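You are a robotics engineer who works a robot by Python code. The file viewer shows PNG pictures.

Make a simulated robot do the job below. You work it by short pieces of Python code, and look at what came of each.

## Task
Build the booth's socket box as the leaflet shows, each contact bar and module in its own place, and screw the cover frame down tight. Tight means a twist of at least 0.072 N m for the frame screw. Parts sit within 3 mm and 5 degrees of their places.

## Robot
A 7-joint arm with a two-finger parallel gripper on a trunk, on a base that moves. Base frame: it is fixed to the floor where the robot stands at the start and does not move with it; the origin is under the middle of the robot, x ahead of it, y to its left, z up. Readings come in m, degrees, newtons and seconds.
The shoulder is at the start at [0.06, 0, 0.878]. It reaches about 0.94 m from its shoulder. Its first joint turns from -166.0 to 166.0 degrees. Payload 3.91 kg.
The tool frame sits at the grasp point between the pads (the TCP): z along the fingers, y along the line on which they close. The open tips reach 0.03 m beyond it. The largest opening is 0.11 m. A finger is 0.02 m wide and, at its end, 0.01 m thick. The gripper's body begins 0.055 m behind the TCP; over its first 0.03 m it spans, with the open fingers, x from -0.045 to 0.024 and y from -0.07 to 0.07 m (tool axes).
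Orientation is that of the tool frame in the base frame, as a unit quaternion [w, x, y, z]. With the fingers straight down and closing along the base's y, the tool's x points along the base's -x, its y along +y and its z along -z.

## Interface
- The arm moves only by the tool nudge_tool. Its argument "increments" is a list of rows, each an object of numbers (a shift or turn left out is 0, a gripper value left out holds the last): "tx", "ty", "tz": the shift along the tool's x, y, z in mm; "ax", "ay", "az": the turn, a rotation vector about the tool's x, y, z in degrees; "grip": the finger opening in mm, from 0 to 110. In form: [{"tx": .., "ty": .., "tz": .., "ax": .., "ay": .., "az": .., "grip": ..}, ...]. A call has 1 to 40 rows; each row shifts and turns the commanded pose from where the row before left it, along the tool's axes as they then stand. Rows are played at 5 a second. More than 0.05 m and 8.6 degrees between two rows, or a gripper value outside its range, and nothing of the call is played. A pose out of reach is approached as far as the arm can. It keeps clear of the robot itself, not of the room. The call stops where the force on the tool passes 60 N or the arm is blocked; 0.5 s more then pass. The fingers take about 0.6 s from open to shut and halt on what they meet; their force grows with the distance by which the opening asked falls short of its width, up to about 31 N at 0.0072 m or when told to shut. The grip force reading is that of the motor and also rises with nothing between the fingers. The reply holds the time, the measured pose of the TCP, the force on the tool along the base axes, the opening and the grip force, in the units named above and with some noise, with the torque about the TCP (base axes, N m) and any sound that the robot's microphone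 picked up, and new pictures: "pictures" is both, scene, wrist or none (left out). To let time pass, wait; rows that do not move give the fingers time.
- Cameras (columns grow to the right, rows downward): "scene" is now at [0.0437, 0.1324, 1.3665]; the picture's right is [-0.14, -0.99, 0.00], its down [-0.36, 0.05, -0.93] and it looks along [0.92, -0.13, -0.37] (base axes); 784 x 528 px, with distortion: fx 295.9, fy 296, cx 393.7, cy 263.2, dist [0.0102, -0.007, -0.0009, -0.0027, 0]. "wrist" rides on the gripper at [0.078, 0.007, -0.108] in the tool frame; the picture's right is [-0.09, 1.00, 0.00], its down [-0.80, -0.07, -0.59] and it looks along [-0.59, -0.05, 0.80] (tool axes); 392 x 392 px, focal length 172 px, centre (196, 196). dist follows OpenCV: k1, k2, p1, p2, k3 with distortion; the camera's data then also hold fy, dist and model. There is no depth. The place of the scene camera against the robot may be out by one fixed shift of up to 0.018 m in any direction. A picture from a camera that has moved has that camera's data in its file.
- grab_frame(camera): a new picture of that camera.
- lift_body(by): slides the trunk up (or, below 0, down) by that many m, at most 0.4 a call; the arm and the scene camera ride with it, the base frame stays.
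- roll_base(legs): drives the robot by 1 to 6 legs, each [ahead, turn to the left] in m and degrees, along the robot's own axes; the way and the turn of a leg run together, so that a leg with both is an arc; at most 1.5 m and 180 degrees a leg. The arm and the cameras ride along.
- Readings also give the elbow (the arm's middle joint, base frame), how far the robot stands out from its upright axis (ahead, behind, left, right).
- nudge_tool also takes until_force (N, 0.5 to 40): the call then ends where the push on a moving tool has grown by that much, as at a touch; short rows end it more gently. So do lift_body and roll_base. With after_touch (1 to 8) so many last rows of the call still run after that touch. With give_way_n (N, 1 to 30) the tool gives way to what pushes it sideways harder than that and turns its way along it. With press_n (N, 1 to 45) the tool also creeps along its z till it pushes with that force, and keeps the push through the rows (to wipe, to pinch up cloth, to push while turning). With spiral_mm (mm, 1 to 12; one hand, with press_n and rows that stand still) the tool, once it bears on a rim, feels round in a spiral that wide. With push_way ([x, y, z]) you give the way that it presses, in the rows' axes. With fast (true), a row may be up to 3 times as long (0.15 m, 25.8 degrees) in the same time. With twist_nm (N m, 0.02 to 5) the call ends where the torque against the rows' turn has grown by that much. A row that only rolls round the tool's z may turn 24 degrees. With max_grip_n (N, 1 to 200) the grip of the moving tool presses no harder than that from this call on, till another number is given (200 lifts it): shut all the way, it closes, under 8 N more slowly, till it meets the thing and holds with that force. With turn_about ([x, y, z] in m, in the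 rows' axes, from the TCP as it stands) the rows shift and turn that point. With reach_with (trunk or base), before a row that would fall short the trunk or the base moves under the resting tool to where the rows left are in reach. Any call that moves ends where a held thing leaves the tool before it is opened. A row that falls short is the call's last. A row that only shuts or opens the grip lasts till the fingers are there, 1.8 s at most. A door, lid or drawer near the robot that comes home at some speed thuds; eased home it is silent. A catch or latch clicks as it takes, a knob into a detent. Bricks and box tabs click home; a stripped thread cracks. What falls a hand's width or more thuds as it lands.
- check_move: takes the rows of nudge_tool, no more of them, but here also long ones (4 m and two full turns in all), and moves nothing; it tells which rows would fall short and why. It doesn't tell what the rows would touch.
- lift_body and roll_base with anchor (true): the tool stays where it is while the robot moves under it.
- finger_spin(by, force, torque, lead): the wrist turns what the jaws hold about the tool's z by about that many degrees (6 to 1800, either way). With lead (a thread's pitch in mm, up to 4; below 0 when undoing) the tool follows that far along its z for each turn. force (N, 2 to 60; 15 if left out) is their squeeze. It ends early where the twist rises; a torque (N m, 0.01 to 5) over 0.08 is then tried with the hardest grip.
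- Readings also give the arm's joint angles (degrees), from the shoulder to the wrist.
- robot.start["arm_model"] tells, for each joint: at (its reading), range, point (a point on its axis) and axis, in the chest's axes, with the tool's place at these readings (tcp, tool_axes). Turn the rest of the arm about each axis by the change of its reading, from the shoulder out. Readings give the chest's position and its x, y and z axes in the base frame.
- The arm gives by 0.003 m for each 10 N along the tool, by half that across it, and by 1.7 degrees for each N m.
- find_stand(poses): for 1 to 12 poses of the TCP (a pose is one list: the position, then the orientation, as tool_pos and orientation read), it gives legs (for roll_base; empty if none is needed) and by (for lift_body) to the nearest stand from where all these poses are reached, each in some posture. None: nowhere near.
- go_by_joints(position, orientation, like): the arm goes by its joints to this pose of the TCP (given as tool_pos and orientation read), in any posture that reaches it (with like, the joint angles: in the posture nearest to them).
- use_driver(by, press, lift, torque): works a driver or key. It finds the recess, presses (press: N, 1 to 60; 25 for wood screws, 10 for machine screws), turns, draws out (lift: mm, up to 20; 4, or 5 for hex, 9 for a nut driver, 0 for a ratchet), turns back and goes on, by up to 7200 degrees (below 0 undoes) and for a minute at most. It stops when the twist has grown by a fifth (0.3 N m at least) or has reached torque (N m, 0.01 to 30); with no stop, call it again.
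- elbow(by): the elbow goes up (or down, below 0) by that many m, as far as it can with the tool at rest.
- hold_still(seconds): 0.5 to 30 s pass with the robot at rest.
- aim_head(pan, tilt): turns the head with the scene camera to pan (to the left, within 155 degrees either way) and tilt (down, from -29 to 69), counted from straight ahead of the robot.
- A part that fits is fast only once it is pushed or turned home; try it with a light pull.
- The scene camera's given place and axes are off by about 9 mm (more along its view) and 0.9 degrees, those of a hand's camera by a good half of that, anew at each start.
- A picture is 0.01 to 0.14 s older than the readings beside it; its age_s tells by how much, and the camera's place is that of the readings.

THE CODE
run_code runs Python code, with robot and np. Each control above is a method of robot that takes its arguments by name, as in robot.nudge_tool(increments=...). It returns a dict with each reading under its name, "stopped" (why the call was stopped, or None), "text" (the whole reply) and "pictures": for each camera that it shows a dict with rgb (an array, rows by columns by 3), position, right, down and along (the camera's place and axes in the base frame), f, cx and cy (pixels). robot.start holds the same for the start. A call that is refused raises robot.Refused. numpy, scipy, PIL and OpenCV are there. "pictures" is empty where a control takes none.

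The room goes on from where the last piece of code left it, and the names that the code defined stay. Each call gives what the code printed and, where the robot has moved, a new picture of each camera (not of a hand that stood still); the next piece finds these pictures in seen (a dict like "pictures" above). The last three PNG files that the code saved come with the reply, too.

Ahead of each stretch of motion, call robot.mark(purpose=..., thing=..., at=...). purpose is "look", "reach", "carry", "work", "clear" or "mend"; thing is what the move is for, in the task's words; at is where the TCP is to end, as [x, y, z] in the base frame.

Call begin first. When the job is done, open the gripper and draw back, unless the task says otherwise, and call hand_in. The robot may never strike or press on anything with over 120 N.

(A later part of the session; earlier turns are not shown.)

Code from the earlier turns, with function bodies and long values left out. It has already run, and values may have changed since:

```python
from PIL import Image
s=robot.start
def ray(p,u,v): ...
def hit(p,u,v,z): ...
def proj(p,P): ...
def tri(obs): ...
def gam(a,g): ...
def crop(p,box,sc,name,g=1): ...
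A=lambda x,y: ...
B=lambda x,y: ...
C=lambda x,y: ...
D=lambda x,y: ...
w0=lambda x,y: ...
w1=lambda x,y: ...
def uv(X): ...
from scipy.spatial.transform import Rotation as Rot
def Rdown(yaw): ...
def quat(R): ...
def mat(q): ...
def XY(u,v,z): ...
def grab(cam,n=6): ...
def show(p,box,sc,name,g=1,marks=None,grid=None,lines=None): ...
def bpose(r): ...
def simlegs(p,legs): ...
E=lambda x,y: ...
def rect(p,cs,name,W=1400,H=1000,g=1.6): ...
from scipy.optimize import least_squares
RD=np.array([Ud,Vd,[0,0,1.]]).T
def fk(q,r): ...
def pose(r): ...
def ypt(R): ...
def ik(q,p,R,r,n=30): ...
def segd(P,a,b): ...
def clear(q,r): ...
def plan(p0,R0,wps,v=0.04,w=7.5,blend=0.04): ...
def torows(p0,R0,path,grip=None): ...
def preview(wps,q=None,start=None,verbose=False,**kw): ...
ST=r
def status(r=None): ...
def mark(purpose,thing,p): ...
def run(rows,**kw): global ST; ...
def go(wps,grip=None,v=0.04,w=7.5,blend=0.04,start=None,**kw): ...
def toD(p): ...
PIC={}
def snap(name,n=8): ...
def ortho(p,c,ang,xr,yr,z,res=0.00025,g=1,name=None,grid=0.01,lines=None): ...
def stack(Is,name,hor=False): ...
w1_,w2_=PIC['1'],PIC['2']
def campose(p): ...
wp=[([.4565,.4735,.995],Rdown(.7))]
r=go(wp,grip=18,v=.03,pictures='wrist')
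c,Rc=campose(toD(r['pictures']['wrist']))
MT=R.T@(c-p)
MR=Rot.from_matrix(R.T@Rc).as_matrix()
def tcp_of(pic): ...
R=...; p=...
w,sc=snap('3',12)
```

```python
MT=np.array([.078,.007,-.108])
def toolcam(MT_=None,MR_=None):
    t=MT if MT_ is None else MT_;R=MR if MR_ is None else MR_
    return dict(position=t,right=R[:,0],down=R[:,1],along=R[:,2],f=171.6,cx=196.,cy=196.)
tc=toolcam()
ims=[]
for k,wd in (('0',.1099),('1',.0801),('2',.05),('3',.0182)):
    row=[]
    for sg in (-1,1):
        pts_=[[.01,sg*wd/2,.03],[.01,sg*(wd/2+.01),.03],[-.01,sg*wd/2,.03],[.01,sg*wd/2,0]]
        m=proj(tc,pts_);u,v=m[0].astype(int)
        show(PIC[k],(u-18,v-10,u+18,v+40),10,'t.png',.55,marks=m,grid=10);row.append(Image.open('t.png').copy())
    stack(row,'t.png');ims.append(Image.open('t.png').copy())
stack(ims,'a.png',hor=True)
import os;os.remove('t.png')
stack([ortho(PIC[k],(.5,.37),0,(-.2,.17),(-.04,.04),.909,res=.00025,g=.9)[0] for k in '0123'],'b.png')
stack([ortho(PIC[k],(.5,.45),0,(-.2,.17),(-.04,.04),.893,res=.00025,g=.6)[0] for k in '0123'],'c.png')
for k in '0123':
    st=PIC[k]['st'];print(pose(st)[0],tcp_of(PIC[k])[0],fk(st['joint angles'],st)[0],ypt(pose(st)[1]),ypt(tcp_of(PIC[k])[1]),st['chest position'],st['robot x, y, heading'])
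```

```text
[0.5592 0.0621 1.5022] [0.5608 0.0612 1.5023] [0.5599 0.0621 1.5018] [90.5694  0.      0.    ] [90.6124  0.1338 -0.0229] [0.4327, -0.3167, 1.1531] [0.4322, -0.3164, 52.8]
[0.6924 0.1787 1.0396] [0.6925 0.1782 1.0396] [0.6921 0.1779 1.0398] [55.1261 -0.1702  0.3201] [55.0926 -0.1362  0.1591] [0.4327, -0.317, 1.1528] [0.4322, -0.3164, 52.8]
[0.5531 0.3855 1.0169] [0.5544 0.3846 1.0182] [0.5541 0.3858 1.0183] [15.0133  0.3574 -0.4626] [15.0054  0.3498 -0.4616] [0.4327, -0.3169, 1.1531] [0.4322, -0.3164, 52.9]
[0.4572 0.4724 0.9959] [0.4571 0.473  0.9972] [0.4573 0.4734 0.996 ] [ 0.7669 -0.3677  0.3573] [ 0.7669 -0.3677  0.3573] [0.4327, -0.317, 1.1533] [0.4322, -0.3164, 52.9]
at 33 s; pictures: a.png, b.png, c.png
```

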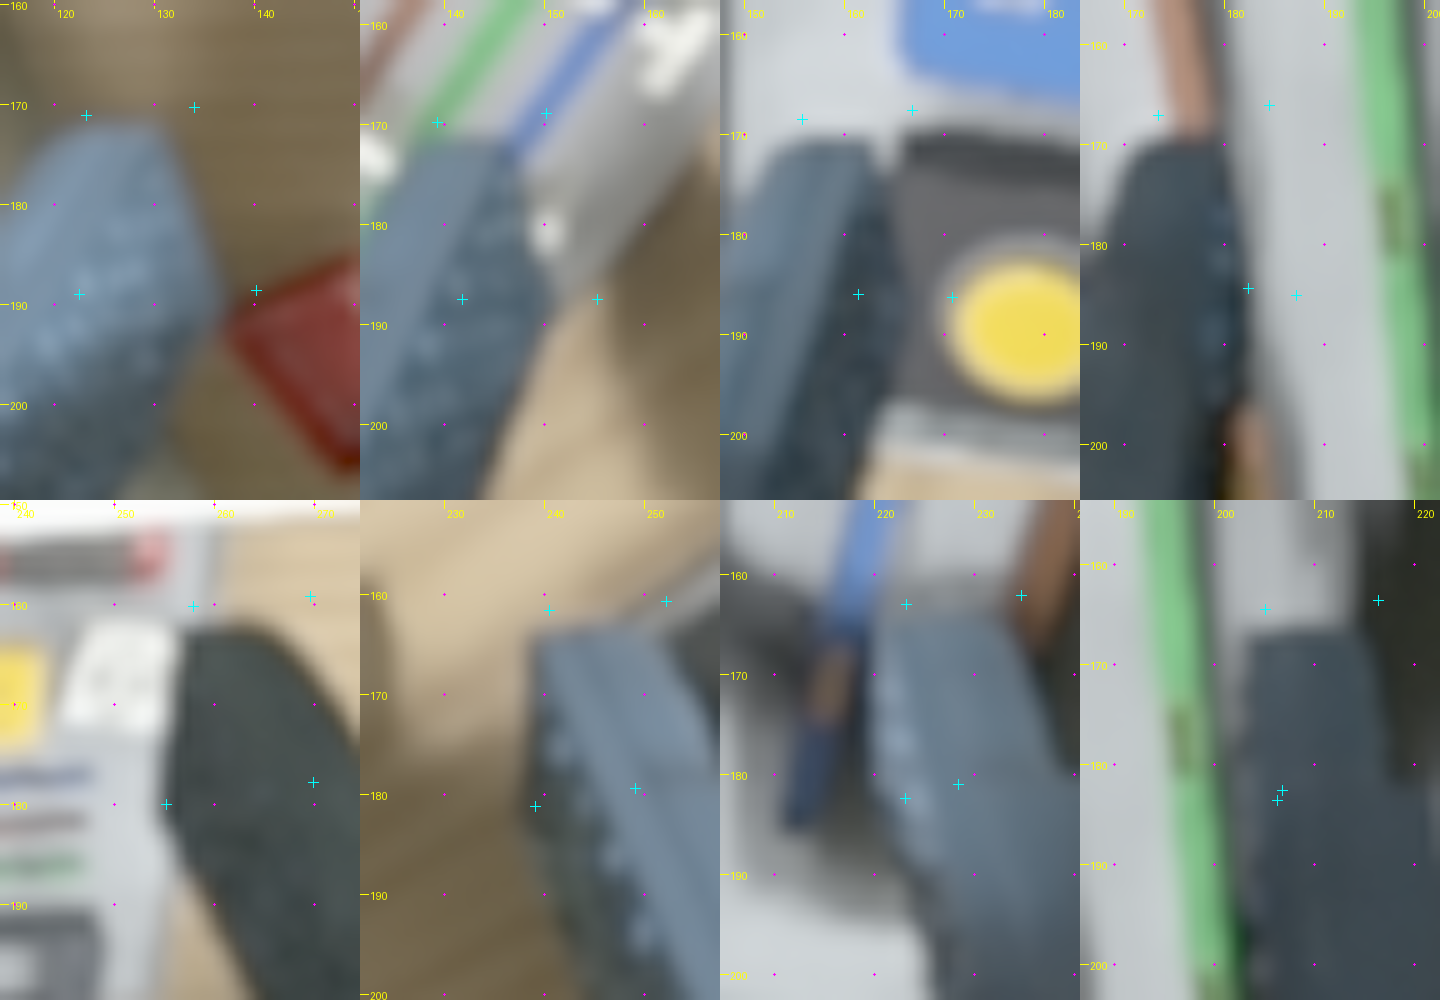

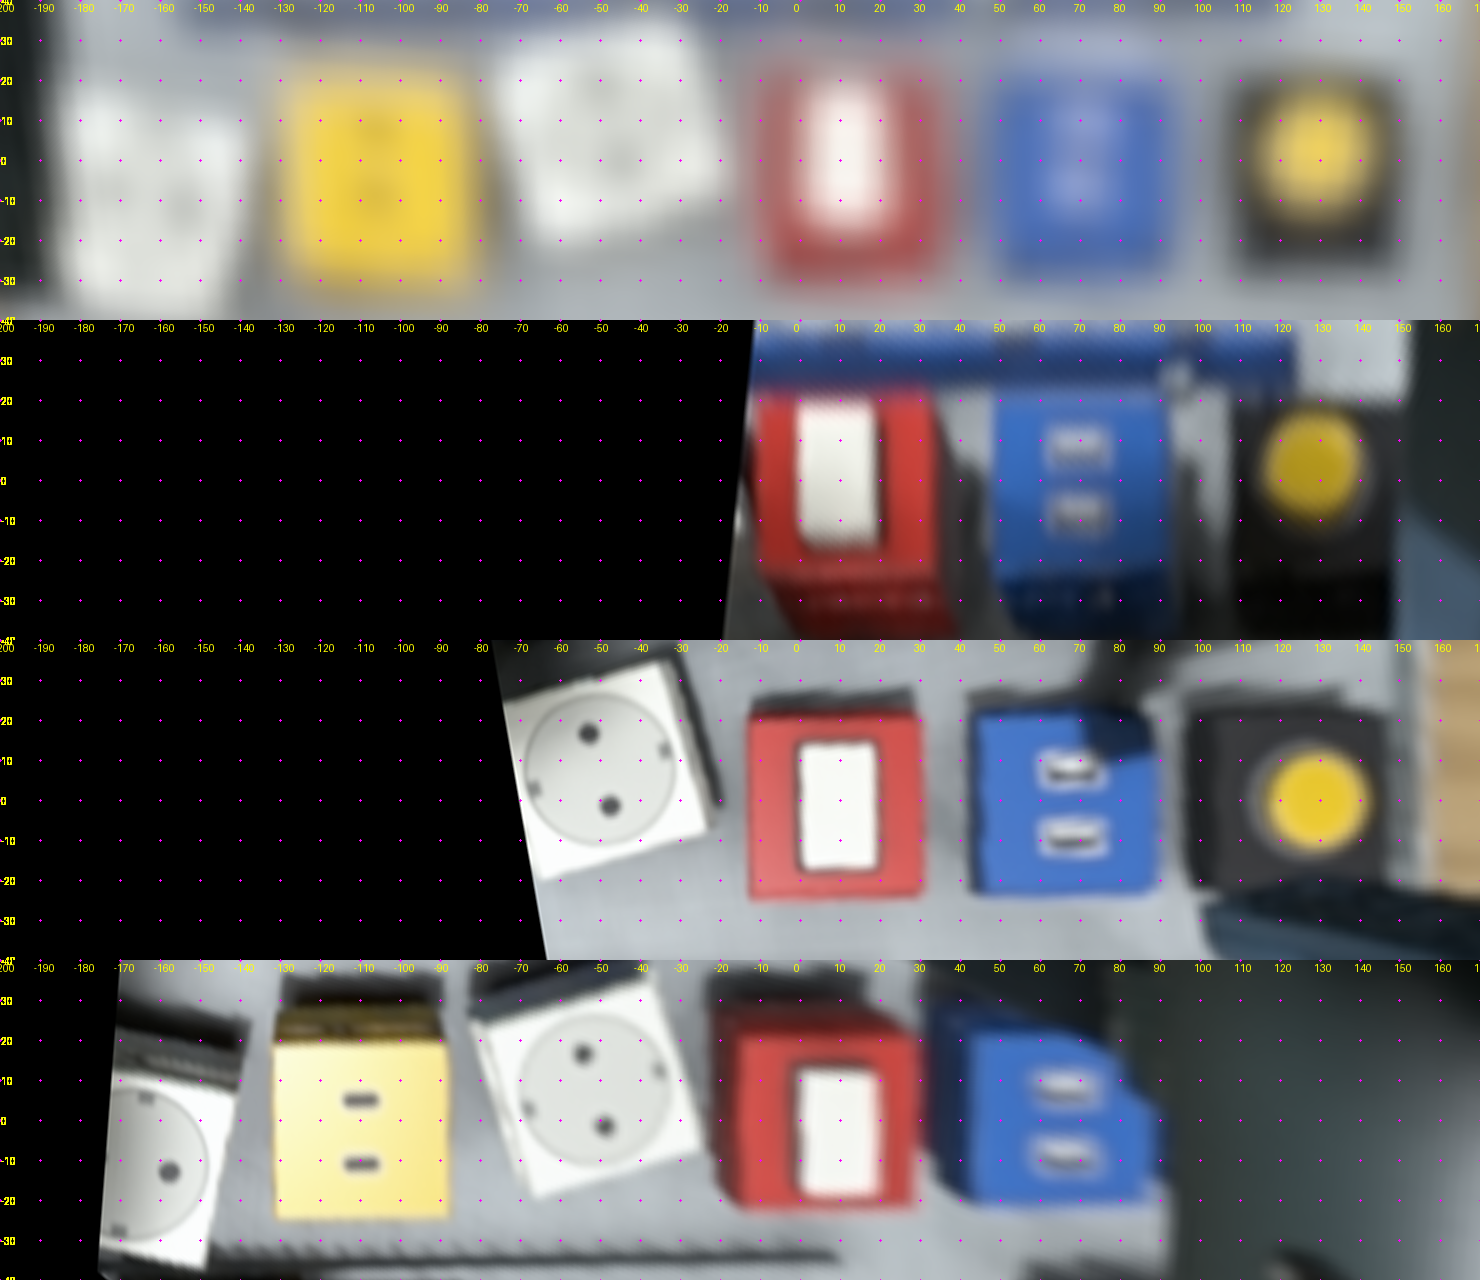

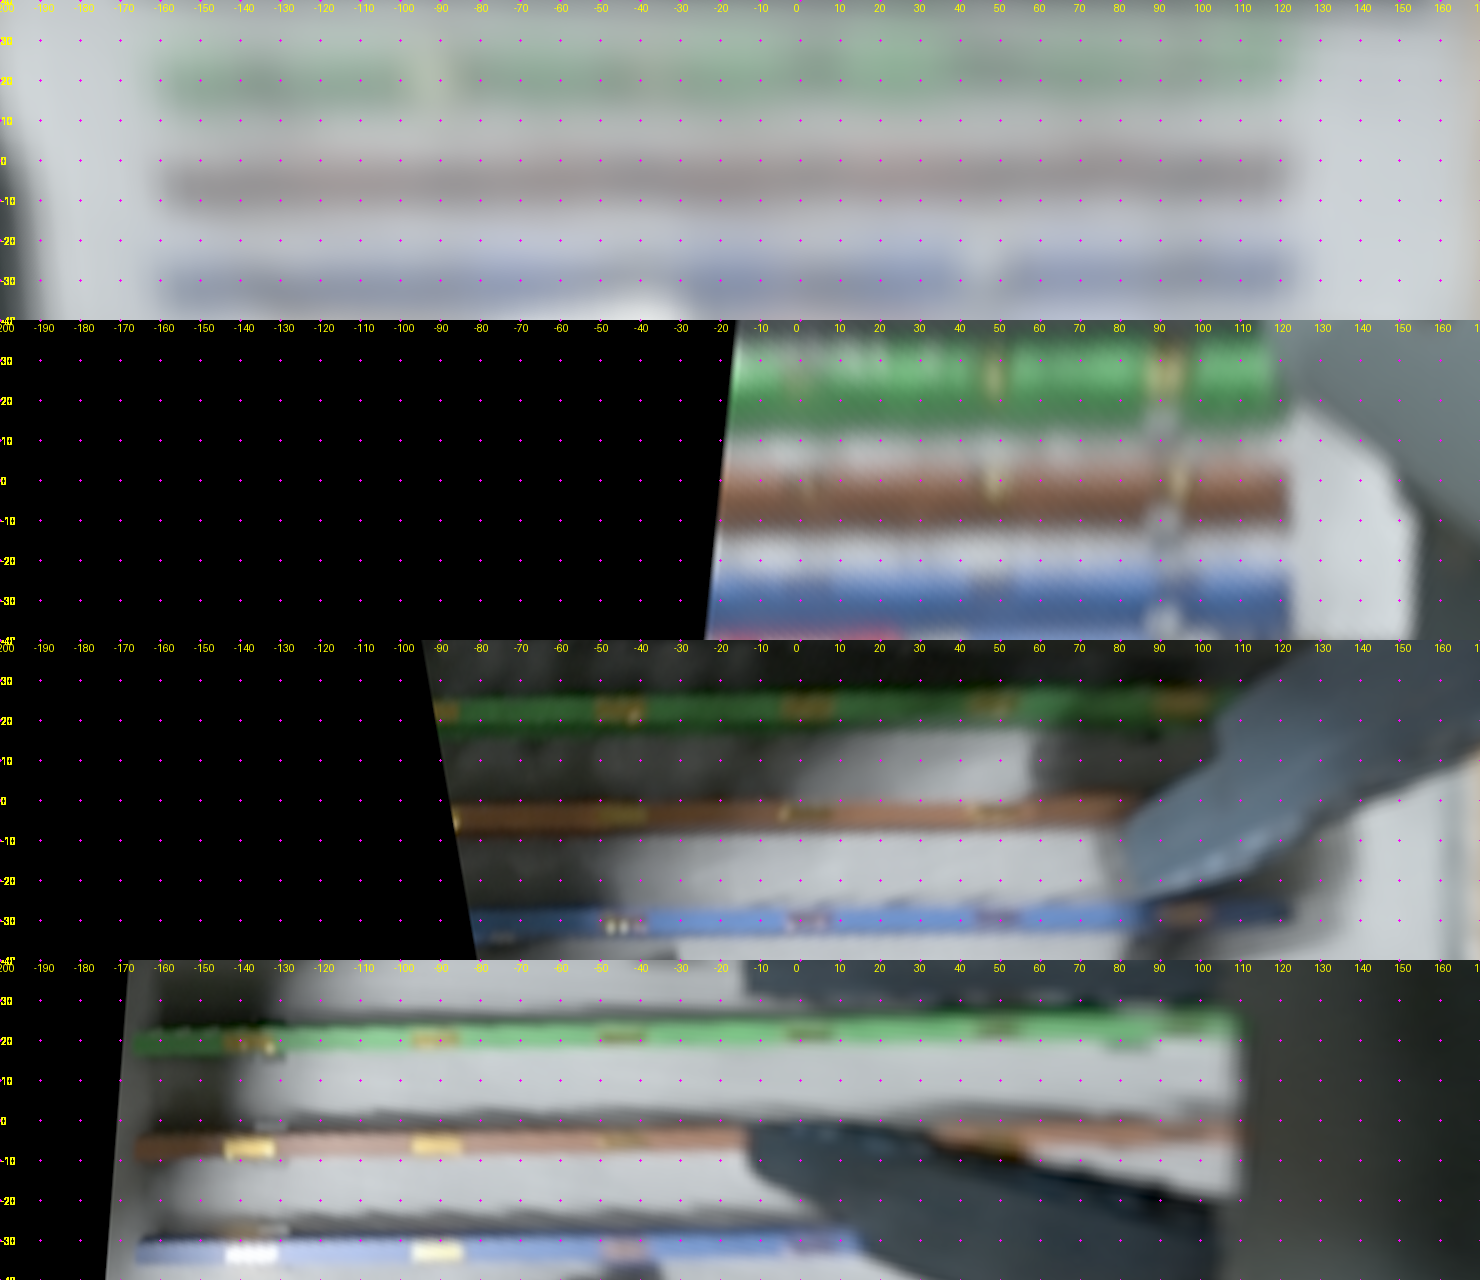

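```python
stack([ortho(PIC[k],(.75,.155),11.5,(-.19,.19),(-.05,.045),.901,res=.00025,g=1.2)[0] for k in ['0','1','2','s3']],'a.png')
show(PIC['2'],(0,110,100,250),9,'b.png',1,grid=10)
show(PIC['s3'],(625,390,784,455),10,'c.png',1,grid=10)
```

```text
at 33 s; pictures: a.png, b.png, c.png
```

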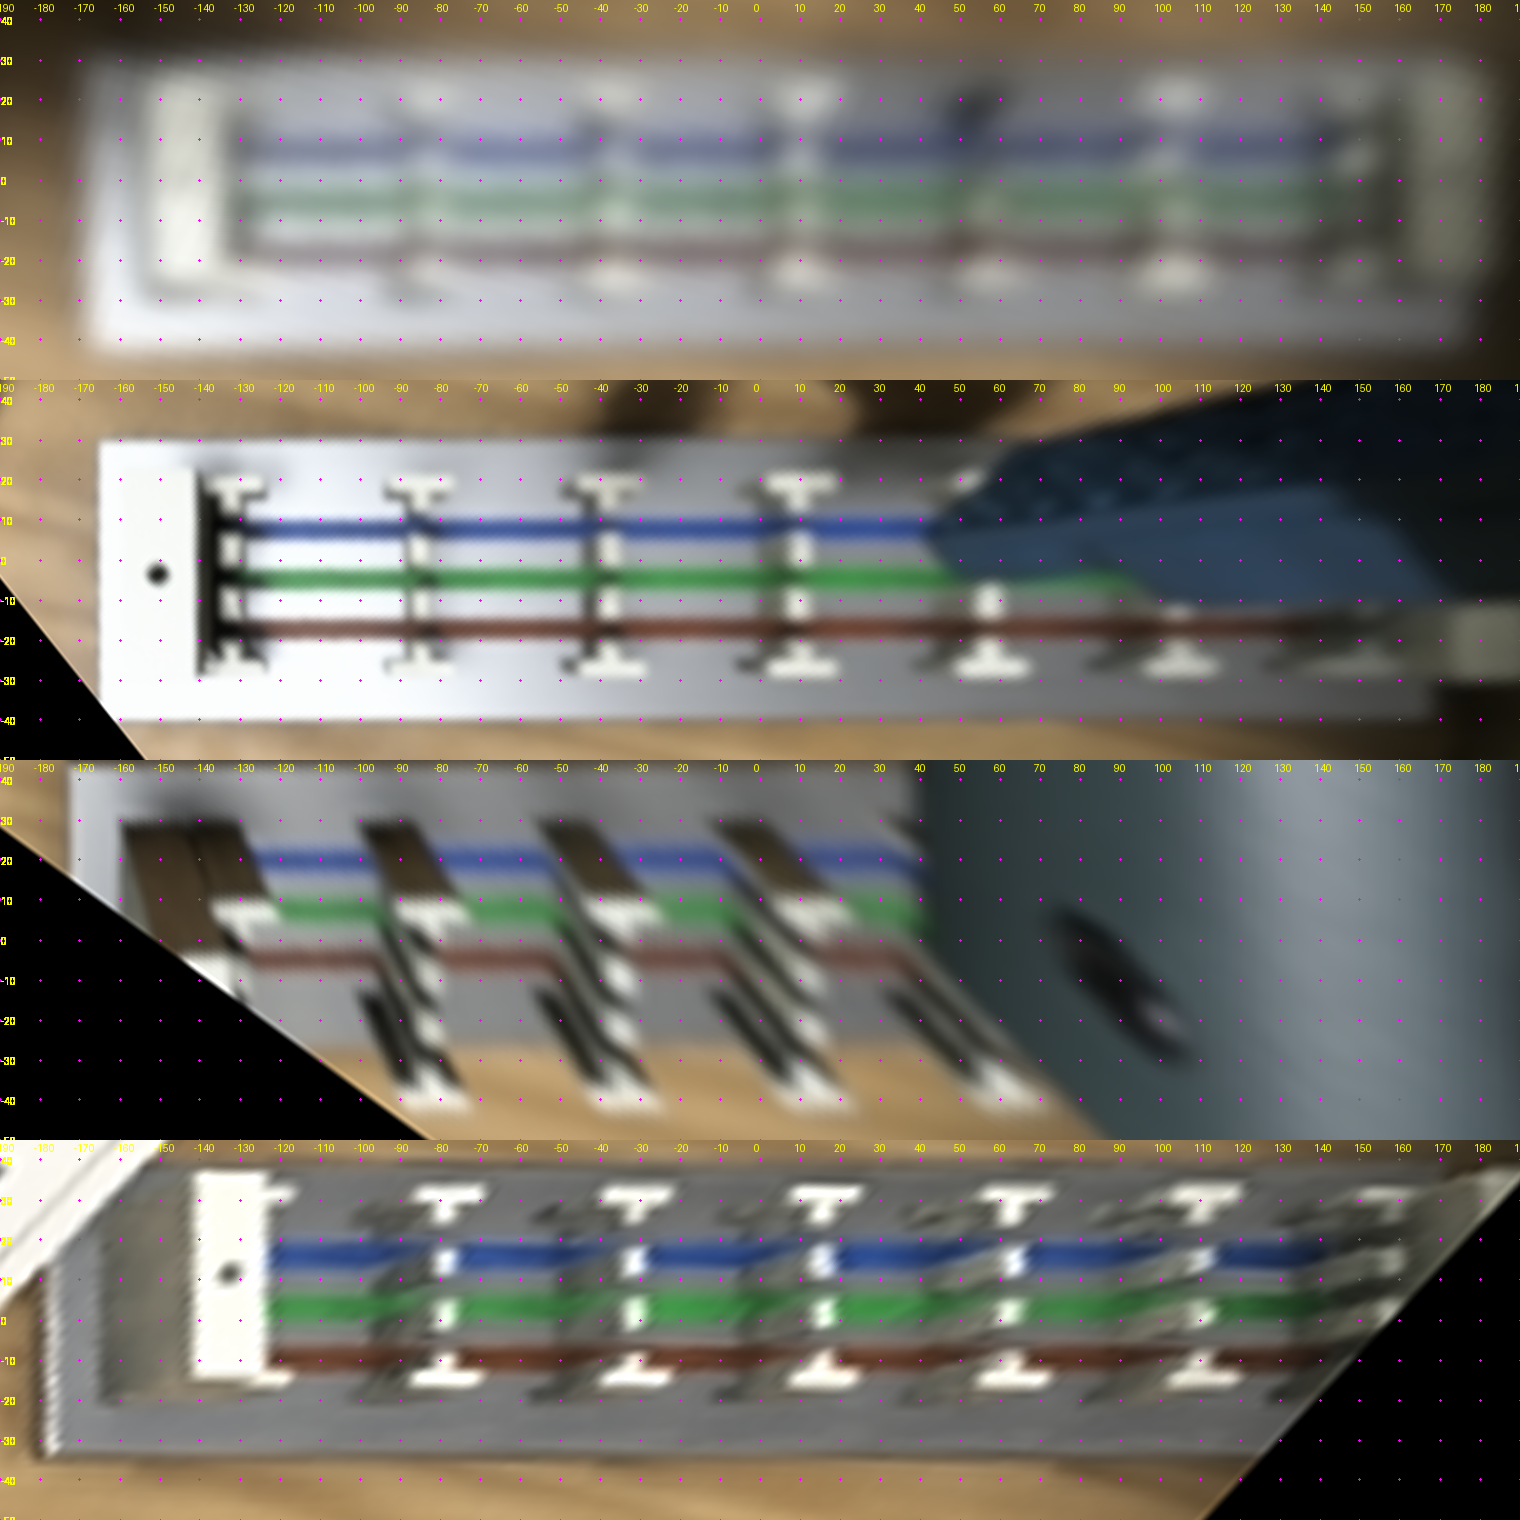

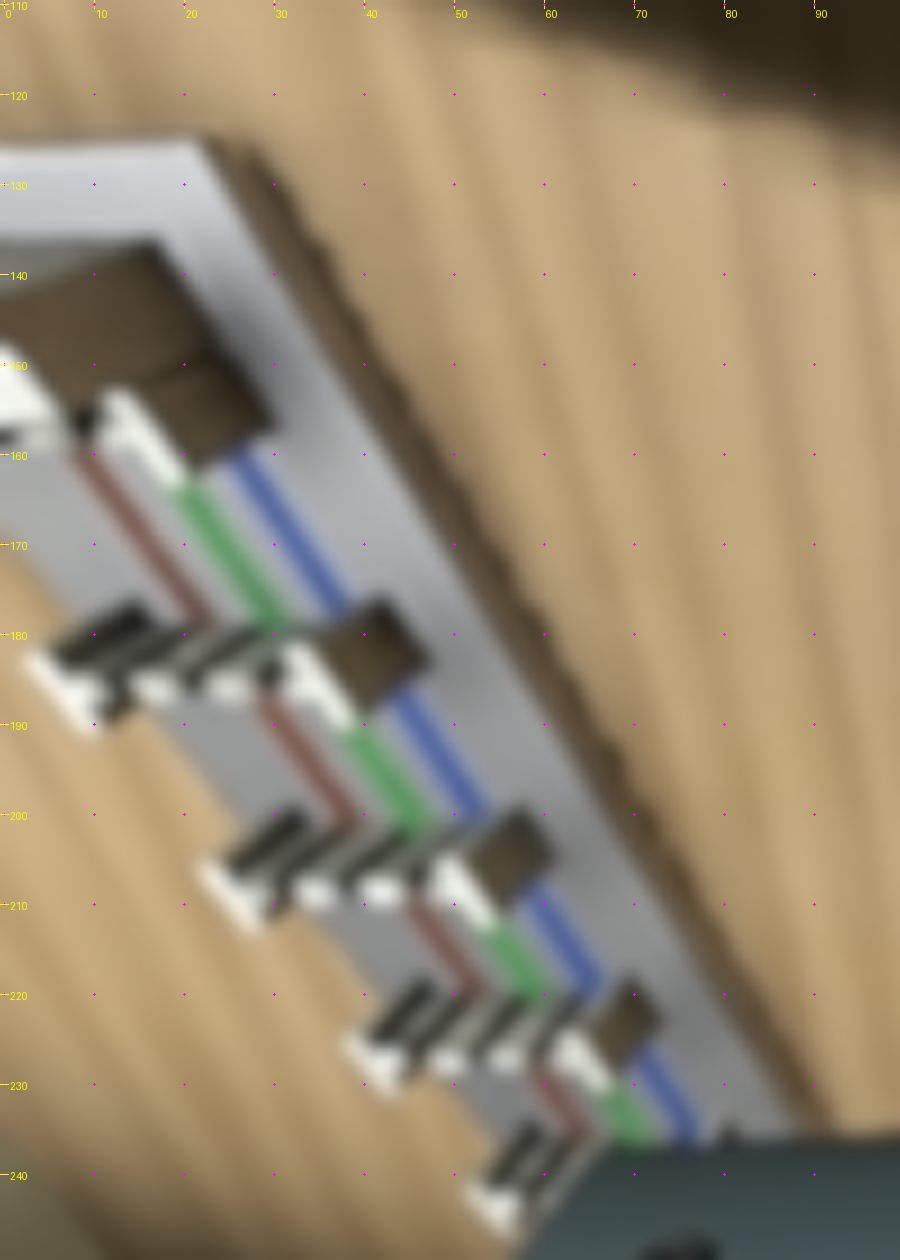

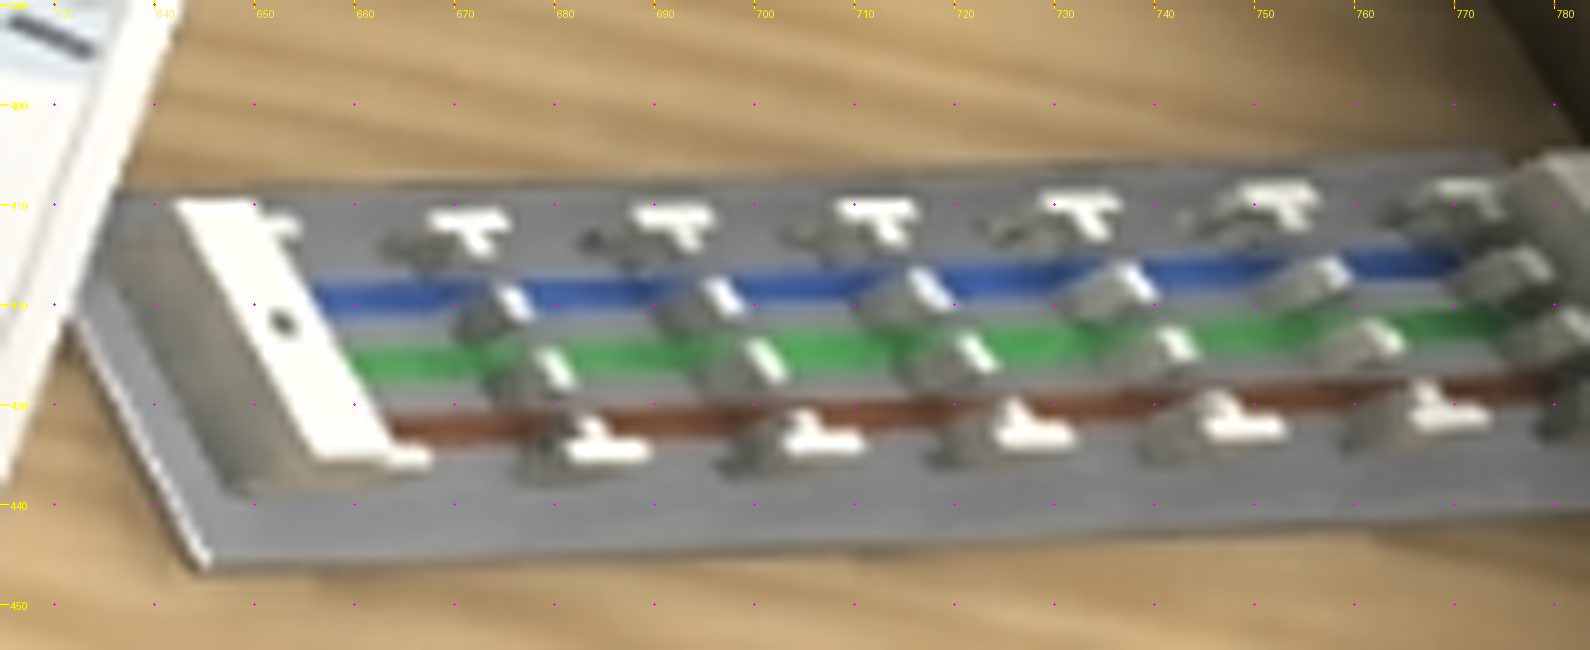

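```python
OBS=[]  # (view, name, u, v, sigma)
def oobs(view,name,c,ang,z,x,y,sig=.4,pic=None):
    a=np.radians(ang);Pw=np.array([c[0]+(x*np.cos(a)-y*np.sin(a))/1e3,c[1]+(x*np.sin(a)+y*np.cos(a))/1e3,z])
    u,v=proj(pic or PIC[view],Pw)[0];OBS.append((view,name,u,v,sig))
y0={'0':180,'1':560,'2':940}
for vw,L in {'0':[(('f',2,1),616,96),(('f',3,1),802,93),(('f',5,1),1178,93),(('f',2,-1),615,277),(('f',3,-1),800,274),(('f',4,-1),988,274),(('f',5,-1),1176,274)],
 '1':[(('t',0,1),232,548),(('t',0,-1),232,604),(('t',1,1),421,549),(('t',1,-1),421,602),(('t',2,1),610,548),(('t',2,-1),610,603),(('t',3,1),800,548),(('t',3,-1),799,602),(('t',4,-1),989,602),(('f',1,1),420,482),(('f',2,1),608,482),(('f',2,-1),612,668),(('f',3,1),801,481),(('f',3,-1),802,667),(('f',4,-1),993,667),(('f',5,-1),1183,667),('plate',99,441)],
 '2':[(('t',1,1),429,976),(('t',1,-1),430,1030),(('t',2,1),620,975),(('t',2,-1),621,1029),(('t',3,1),811,974),(('t',3,-1),813,1029),(('f',1,1),432,909),(('f',1,-1),436,1100),(('f',2,1),625,909),(('f',2,-1),628,1100),(('f',3,1),818,908),(('f',3,-1),820,1099),(('f',4,-1),1010,1100)]}.items():
    for n,x,y in L: oobs(vw,n,(.75,.155),11.5,.901,(x-760)/4,(y0[vw]-y)/4)
OBS.append(('2','plate',22,125.3,.5))
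y0={'0':160,'1':480,'2':800,'3':1120}
for vw,L in {'0':[('btn',1318,150),('yl1',376,130),('yl2',376,195)],'1':[('usbA',1078,447),('usbB',1078,512),('btn',1312,462)],'2':[('hA',589,733),('hB',610,806),('usbA',1072,770),('usbB',1073,837),('btn',1318,800),('clipA',665,750),('clipB',534,789)],'3':[('hA',584,1054),('hB',605,1126),('usbA',1067,1088),('usbB',1067,1157),('clipA',659,1071),('clipB',529,1110),('yl1',361,1100),('yl2',362,1164)]}.items():
    for n,x,y in L: oobs(vw,n,(.5,.37),0,.909,(x-800)/4,(y0[vw]-y)/4)
for vw,L in {'1':[(('b',0,4),995,378),(('b',1,4),995,480),(('b',0,5),1165,376)],'2':[(('b',0,2),622,710),(('b',0,3),808,707),(('b',0,4),994,705),(('b',0,5),1183,702),(('b',1,2),622,816),(('b',1,3),808,813),(('b',1,4),996,811),(('b',2,2),622,925),(('b',2,3),808,921),(('b',2,4),996,918),(('b',2,5),1185,914)],
 '3':[(('b',0,0),249,1041),(('b',0,1),435,1038),(('b',0,2),623,1035),(('b',0,3),809,1032),(('b',0,4),997,1028),(('b',1,0),249,1148),(('b',1,1),436,1145),(('b',1,2),625,1141),(('b',2,0),251,1254),(('b',2,1),437,1251),(('b',2,2),626,1248),(('b',2,3),812,1243)]}.items():
    for n,x,y in L: oobs(vw,n,(.5,.45),0,.893,(x-800)/4,(y0[vw]-y)/4,sig=1.2 if vw=='1' else .5)
OBS+=[('1','sc1',298.5,157.5,.6),('2','sc1',133.2,157,.4),('3','sc1',101.3,230.3,.6),('1','sc2',273,172.3,.8),('2','sc2',134.5,181,.4),('1','lb',325.5,71.5,.6),('2','lb',67.3,84.5,.6),('3','lb',39.5,194,.8)]
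FO=[]
for wd,l,r_,lb,rb in [(.1099,(130.3,171.7),(256.5,162.2),(137,191),(254.3,180.5)),(.0801,(146.3,171.2),(238.4,163.7),(151,189.5),(237.5,182)),(.05,(162.3,170.3),(220.5,164.5),(166,188.5),(219.5,183)),(.0182,(180,169),(203,166.7),(182.5,188),(201.5,185))]:
    FO+=[([.01,-wd/2-.001,.03],l,.7),([.01,wd/2+.001,.03],r_,.7),([-.01,-wd/2,.03],lb,1.5),([-.01,wd/2,.03],rb,1.5)]
def pose_est(k):
    st=PIC[k]['st'];p1,R1=pose(st);p2,R2=tcp_of(PIC[k]);p3,R3=fk(st['joint angles'],st)[:2]
    return (p1+p2+p3)/3,Rot.from_matrix([R1,R2,R3]).mean().as_matrix()
def mkcam(p,R,t,Rm,base=None):
    c=dict(base) if base else dict(f=171.6,cx=196.,cy=196.)
    Rc=R@Rm;c.update(position=p+R@t,right=Rc[:,0],down=Rc[:,1],along=Rc[:,2]);return c
def rot2(a): a=np.radians(a);return np.array([[np.cos(a),-np.sin(a)],[np.sin(a),np.cos(a)]])
PAR=dict(bx=.757,by=.153,ba=11.5,zr=.909,pitch=.0465,ty=.0065,fy=.023,ax=.479,ay=.472,aa=.8,az=.893,ad=.0265)
def modelpt(n,g):
    if n[0] in 'tf': return np.r_[np.array([g['bx'],g['by']])+rot2(g['ba'])@[(n[1]-3)*g['pitch'],n[2]*g[n[0]+'y']],g['zr']]
    if n[0]=='b': return np.r_[np.array([g['ax'],g['ay']])+rot2(g['aa'])@[(n[2]-2.5)*g['pitch'],-n[1]*g['ad']],g['az']]
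def BA(verbose=True):
    global CT,CR,G,PT,VP
    views=sorted({o[0] for o in OBS});free=sorted({o[1] for o in OBS if isinstance(o[1],str) and sum(q[1]==o[1] for q in OBS)>1})
    obs=[o for o in OBS if not isinstance(o[1],str) or o[1] in free]
    PE={k:pose_est(k) for k in views};keys=list(PAR)
    X0=[tri([(PIC[o[0]],o[2],o[3]) for o in obs if o[1]==n])[0] for n in free]
    x0=np.r_[np.zeros(6+6*len(views)),[PAR[k] for k in keys],np.ravel(X0)]
    def unpack(x):
        t=MT+x[:3];Rm=Rot.from_rotvec(x[3:6]).as_matrix()@MR;i=6;vp={}
        for k in views: vp[k]=(PE[k][0]+x[i:i+3],Rot.from_rotvec(x[i+3:i+6]).as_matrix()@PE[k][1]);i+=6
        g=dict(zip(keys,x[i:i+len(keys)]));i+=len(keys)
        return t,Rm,vp,g,dict(zip(free,x[i:].reshape(-1,3)))
    def f(x):
        t,Rm,vp,g,pt=unpack(x);cams={k:mkcam(*vp[k],t,Rm) for k in views}
        e=[(proj(cams[o[0]],pt[o[1]] if isinstance(o[1],str) else modelpt(o[1],g))[0]-o[2:4])/o[4] for o in obs]
        tc=toolcam(t,Rm);e+=[(proj(tc,P_)[0]-m)/sg for P_,m,sg in FO]
        return np.r_[np.ravel(e),x[:3]/.004,x[3:6]/.008,(x[6:6+6*len(views)].reshape(-1,6)/([.0005]*3+[.001]*3)).ravel()]
    sol=least_squares(f,x0,loss='soft_l1',x_scale='jac');CT,CR,VP,G,PT=unpack(sol.x)
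    sd=np.sqrt(np.diag(np.linalg.pinv(sol.jac.T@sol.jac)))
    if verbose:
        print('mount',CT,sd[:3],np.degrees(sol.x[3:6]),np.degrees(sd[3:6]),'rms',np.sqrt(np.mean(sol.fun[:2*len(obs)]**2)))
        print({k:(round(float(G[k]),4),round(float(sd[6+6*len(views)+i]),4)) for i,k in enumerate(keys)});print(PT)
        print(dict(zip(views,(sol.x[6:6+6*len(views)].reshape(-1,6)*1e3).round(1))))
BA()
```

```text
mount [ 0.0791  0.01   -0.1066] [0.0006 0.0004 0.0009] [-0.0098 -0.0136  0.0392] [0.1039 0.1077 0.115 ] rms 0.4419183339082993
{'bx': (0.7537, 0.0007), 'by': (0.1535, 0.0007), 'ba': (11.6523, 0.1683), 'zr': (0.907, 0.001), 'pitch': (0.046, 0.0001), 'ty': (0.0066, 0.0002), 'fy': (0.0227, 0.0002), 'ax': (0.4763, 0.0006), 'ay': (0.4746, 0.0006), 'aa': (0.77, 0.172), 'az': (0.8943, 0.0011), 'ad': (0.0262, 0.0002)}
{'btn': array([0.6249, 0.373 , 0.9103]), 'clipA': array([0.4639, 0.3855, 0.9071]), 'clipB': array([0.4312, 0.3759, 0.9073]), 'hA': array([0.4449, 0.3898, 0.9074]), 'hB': array([0.4502, 0.3716, 0.9071]), 'lb': array([0.5162, 0.2257, 0.8828]), 'plate': array([0.5752, 0.1544, 0.885 ]), 'sc1': array([0.5877, 0.3043, 0.9002]), 'sc2': array([0.6287, 0.3041, 0.8989]), 'usbA': array([0.5659, 0.3807, 0.9068]), 'usbB': array([0.5659, 0.3638, 0.9072]), 'yl1': array([0.3892, 0.3779, 0.9066]), 'yl2': array([0.3895, 0.3618, 0.9064])}
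{'0': array([ 0. ,  0. ,  0. ,  0.1, -0. , -0. ]), '1': array([-0. ,  0. , -0.1,  0.1,  0.1,  0.1]), '2': array([-0. , -0.2, -0.1,  0. ,  0.2, -0.1]), '3': array([ 0. ,  0.1,  0.1, -0.1, -0.1,  0.1])}
at 33 s; pictures: none, as the robot has not moved
```

```python
tg=[(np.array([.69,.18,1.04]),Rdown(55)),(np.array([.555,.385,1.02]),Rdown(15)),(np.array([.4565,.4735,.995]),Rdown(.7))]
cp,cR=pose(PIC['0']['st'])
for k0,k1,(tp,tR) in zip('012','123',tg):
    mp,mR=pose(PIC[k0]['st'])
    cp=cp+cR@(mR.T@(tp-mp));cR=cR@mR.T@tR
    p,R=pose_est(k1)
    print('A',(p-tp)*1e3,ypt(R)-ypt(tR),'B',(p-cp)*1e3,ypt(R)-ypt(cR))
print(cp,ypt(cR))
print(ST['text'])
```

```text
A [ 2.3226 -1.7154 -0.3161] [ 0.1075 -0.1701  0.2277] B [ 2.3226 -1.7154 -0.3161] [ 0.1075 -0.1701  0.2277]
A [-1.1376  0.3296 -2.2086] [ 0.0194  0.355  -0.4378] B [ 0.7373 -1.1557 -1.0483] [ 0.1453  0.1855 -0.1173]
A [ 0.693  -0.5861  1.3556] [ 0.0426 -0.3542  0.3483] B [ 0.5494 -1.827  -1.1185] [ 0.1832 -0.1675  0.2054]
[0.4566 0.4747 0.9975] [ 0.5594 -0.1867  0.1429]
t: 32.8
tool_pos: [0.9859, 0.0953, 0.9959]
orientation: [-0.002, 0.317, 0.948, 0.004]
ft_force: [1.0, 0.0, -0.8]
wrist_torque: [0.03, 0.04, -0.04]
gripper_width: 0.0182
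grip_force: 0.1
joint angles: [-8.2, 61.6, -50.5, 72.2, 47.9, 67.2, 45.1]
elbow: [0.6604, 0.0223, 1.3133]
joints allow a turn about the tool's z of: [130.0, -270.0]
trunk travel left (down, up): [-0.598, 0.012]
robot x, y, heading: [0.4322, -0.3164, 52.9]
stands out: [0.72, 0.256, 0.258, 0.258]
chest position: [0.4327, -0.317, 1.1533]
chest axes: [[0.6038, 0.7971, 0.0001], [-0.7971, 0.6038, 0.0002], [0.0, -0.0002, 1.0]]
head pan, tilt: [10.1, 45.0]
at 33 s; pictures: none, as the robot has not moved
```

```python
def cur(r=None):
    r=r or ST;p1,R1=pose(r);p3,R3=fk(r['joint angles'],r)[:2];ps=[p1,p3];Rs=[R1,R3]
    if 'wrist' in r['pictures']:
        p2,R2=tcp_of(toD(r['pictures']['wrist']));ps.append(p2);Rs.append(R2)
    return np.mean(ps,0),Rot.from_matrix(Rs).mean().as_matrix()
CMD=[cp,cR]
def run(rows,**kw):
    global ST
    kw.setdefault('pictures','wrist')
    ST=robot.nudge_tool(increments=rows,**kw)
    for w_ in rows:
        CMD[0]=CMD[0]+CMD[1]@np.array([w_.get(k,0) for k in ('tx','ty','tz')])/1e3
        CMD[1]=CMD[1]@Rot.from_rotvec([w_.get(k,0) for k in ('ax','ay','az')],degrees=True).as_matrix()
    status();return ST
def status(r=None):
    r=r or ST;p,R=cur(r)
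    print('t',r['t'],'p',p,'ypt',ypt(R).round(2),'F',(RD.T@np.array(r['ft_force'])).round(1),'T',(RD.T@np.array(r['wrist_torque'])).round(2),'w',r['gripper_width'],r['grip_force'],'stop',r['stopped'])
    print('   q',r['joint angles'],'chest',r['chest position'][2],'clear',clear(r['joint angles'],r).round(3),'cmd err',((p-CMD[0])*1e3).round(1),(ypt(R)-ypt(CMD[1])).round(2))
    ex={k:v for k,v in r.items() if k not in s and not k.startswith('joints allow')}
    if ex: print('   ',ex)
def go(wps,grip=None,v=0.04,w=7.5,blend=0.04,start=None,extra=[],**kw):
    p0,R0=start or cur();path=plan(p0,R0,wps,v,w,blend)
    return run(torows(p0,R0,path,grip)+extra,**kw)
def cal(k): 
    p,R=VP[k] if k in VP else pose_est(k);return mkcam(p,R,CT,CR,PIC[k])
go([([.4533,.4743,.934],Rdown(.77))],grip=16,v=.025)
snap('4');w=cal('4')
p,R=cur()
I1=ortho(w,(.4763,.4746),.77,(-.15,.1),(-.04,.04),.8943,res=.0002,g=.5)[0]
show(w,(130,100,260,240),6,'t.png',.5,grid=10,marks=proj(w,[[p[0]-.01,p[1],.8943],[p[0]+.01,p[1],.8943],p+R@[.01,0,.03]]))
stack([I1,Image.open('t.png')],'a.png');os.remove('t.png')
```

```text
t 34.3 p [0.4533 0.4744 0.9338] ypt [ 0.8   0.24 -0.08] F [-0.8 -0.1  0.7] T [-0.02  0.01 -0.02] w 0.0153 0.0 stop None
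   q [-7.5, 66.4, -47.4, 72.3, 49.5, 61.9, 44.8] chest 1.1533 clear [0.117 0.14  0.29  0.312] cmd err [ 0.4 -1.5 -1.3] [0.21 0.07 0.13]
at 34 s; pictures: scene, wrist, a.png
```

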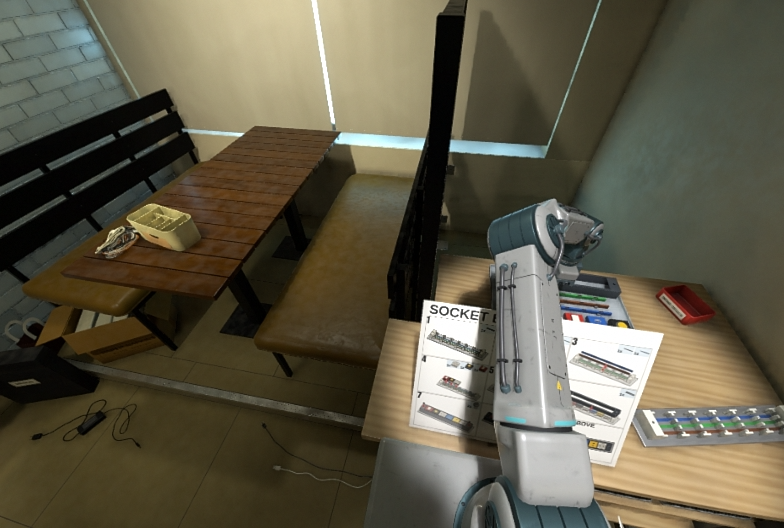

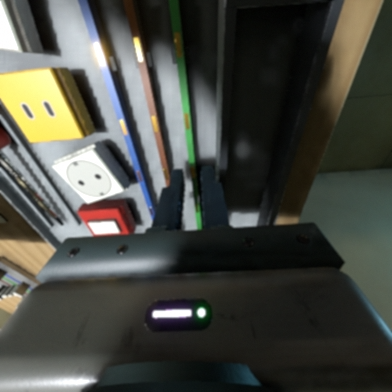

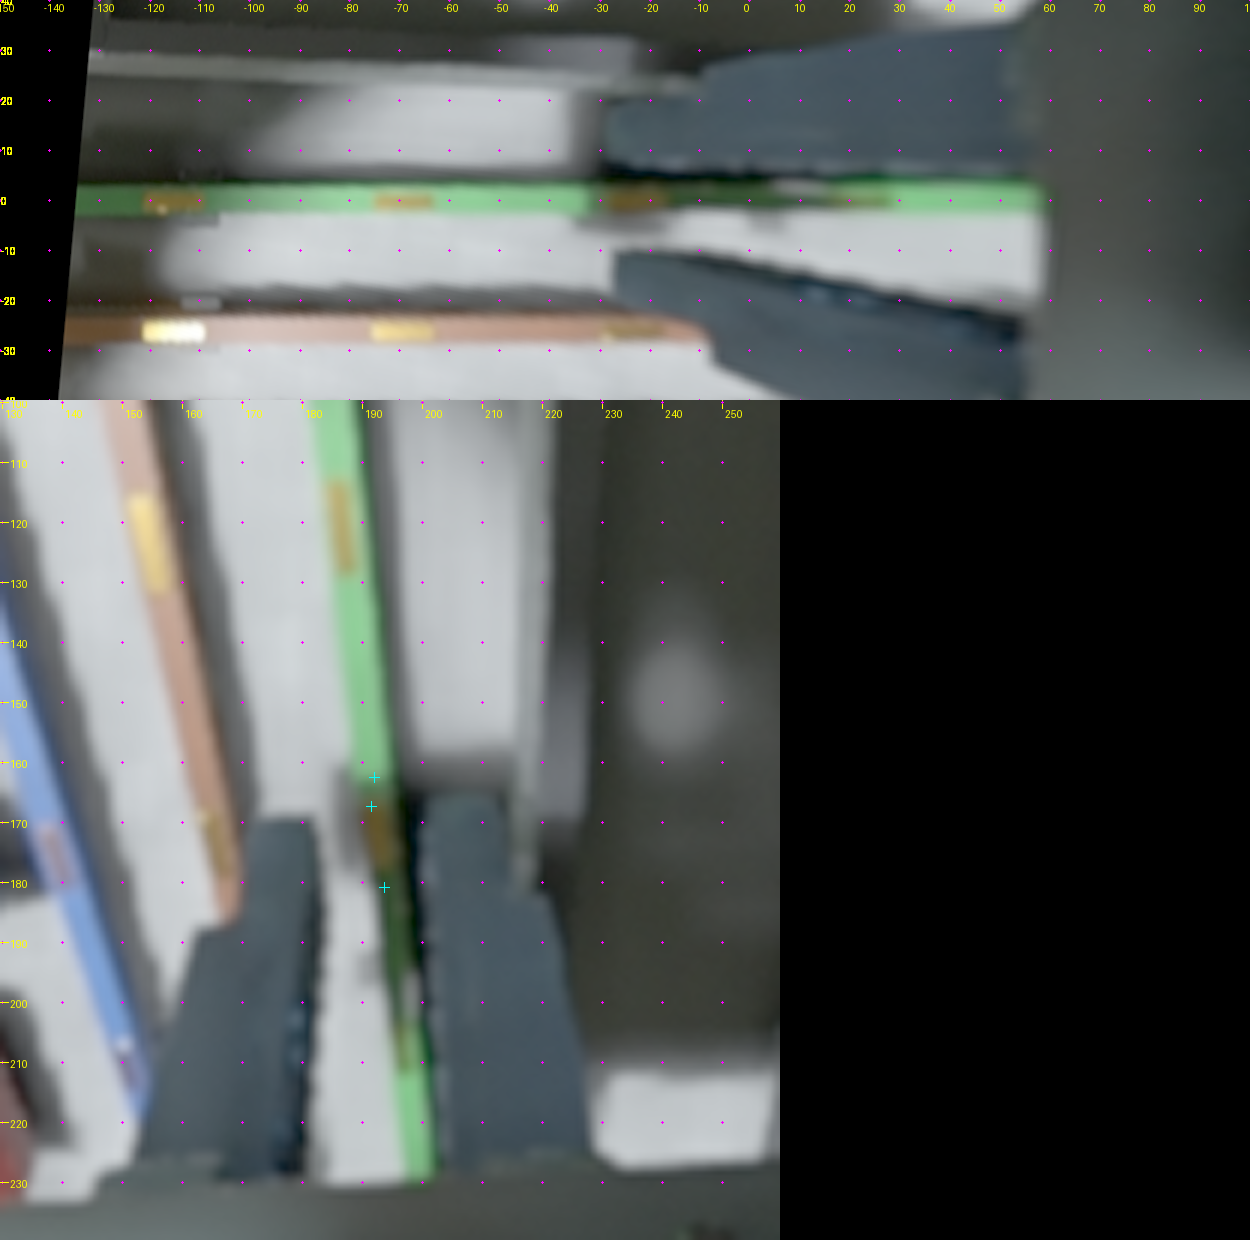

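```python
go([([.4533,.4743,.9178],Rdown(.77))],grip=11.5,v=.006,until_force=5)
if not ST['stopped']:
    run([{'grip':0}])
    snap('5',6)
    w=cal('5');ortho(w,(.4763,.4746),.77,(-.15,.1),(-.04,.04),.8943,res=.0002,g=.5,name='a.png')
```

```text
t 35.7 p [0.4541 0.4753 0.9179] ypt [ 0.83 -0.19 -0.27] F [-0.4  0.1 -0.1] T [ 0.01  0.01 -0.03] w 0.012 0.0 stop None
   q [-6.7, 67.8, -46.3, 71.7, 50.1, 61.1, 44.6] chest 1.1533 clear [0.109 0.133 0.292 0.319] cmd err [ 1.2 -0.4 -1.2] [ 0.27 -0.11 -0.14]
t 36.3 p [0.4542 0.4755 0.9178] ypt [ 0.82 -0.17 -0.24] F [-0.8  0.7 -1.3] T [-0.01  0.01  0.02] w 0.004 31.1 stop None
   q [-6.7, 67.8, -46.3, 71.7, 50.1, 61.0, 44.6] chest 1.1533 clear [0.109 0.133 0.292 0.319] cmd err [ 1.3 -0.3 -1.3] [ 0.27 -0.09 -0.11]
    {'mean force': [-0.15, -0.22, 0.31]}
at 36 s; pictures: scene, wrist, a.png
```

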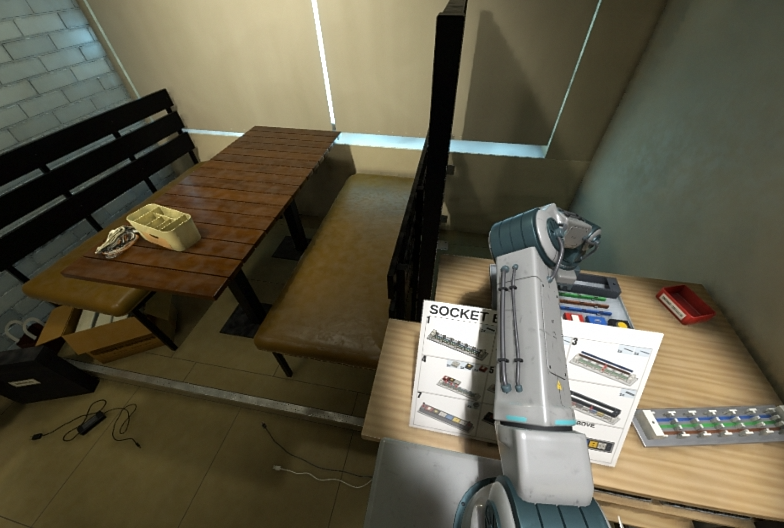

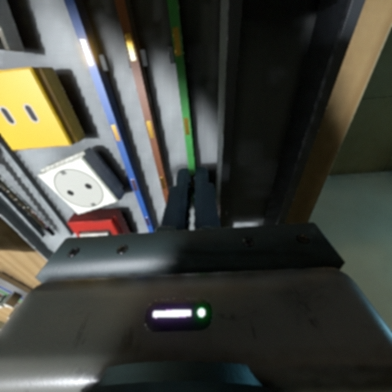

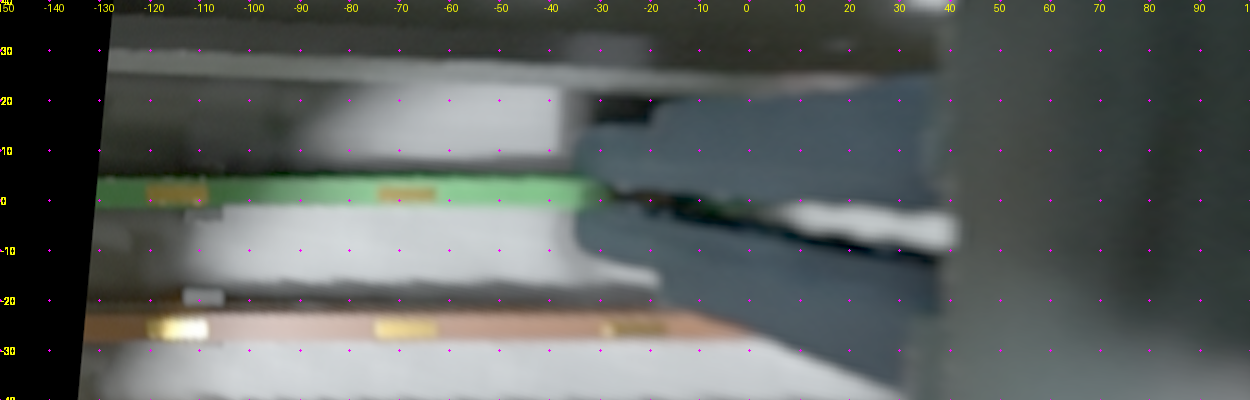

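```python
BX=np.array([G['bx'],G['by']]);BAng=G['ba']
def bp(x,y,z): return np.r_[BX+rot2(BAng)@[x,y],z]
def inbox(p): return np.r_[rot2(-BAng)@(p[:2]-BX),p[2]]
p,R=cur();tgt=bp(-.0221,0,.962)
wp=[([p[0],p[1],.985],Rdown(.8)),([.69,.40,1.0],Rdown(6)),(bp(-.0221,0,.995),Rdown(BAng)),(tgt,Rdown(BAng))]
preview(wp)
mark('carry','green contact bar',bp(-.0221,0,.919))
go(wp,v=.03,blend=.03)
snap('6');w=cal('6');print(inbox(cur()[0]))
zb=cur()[0][2]-.0235
stack([ortho(w,BX,BAng,(-.17,.12),(-.035,.035),z,res=.0002,g=.9)[0] for z in (.885,.907,zb)],'a.png')
show(w,(100,0,290,240),5,'b.png',.9,grid=20)
```

```text
17 rows; min clear [0.116 0.138 0.209 0.134] q [ 28.  53. -46.  97.  47.  52. -15.] elbow [0.44  0.138 1.364]
every row is in reach
t 41.1 p [0.7304 0.1467 0.9618] ypt [11.47  0.16  0.24] F [ 1.1  0.2 -1. ] T [-0.02  0.01 -0.03] w 0.004 31.0 stop None
   q [27.0, 52.7, -47.5, 98.0, 48.5, 51.8, -16.1] chest 1.1532 clear [0.201 0.143 0.215 0.137] cmd err [ 1.3 -1.3 -1.3] [0.09 0.06 0.13]
[-0.0242 -0.002   0.9618]
at 41 s; pictures: scene, wrist, a.png, b.png
```

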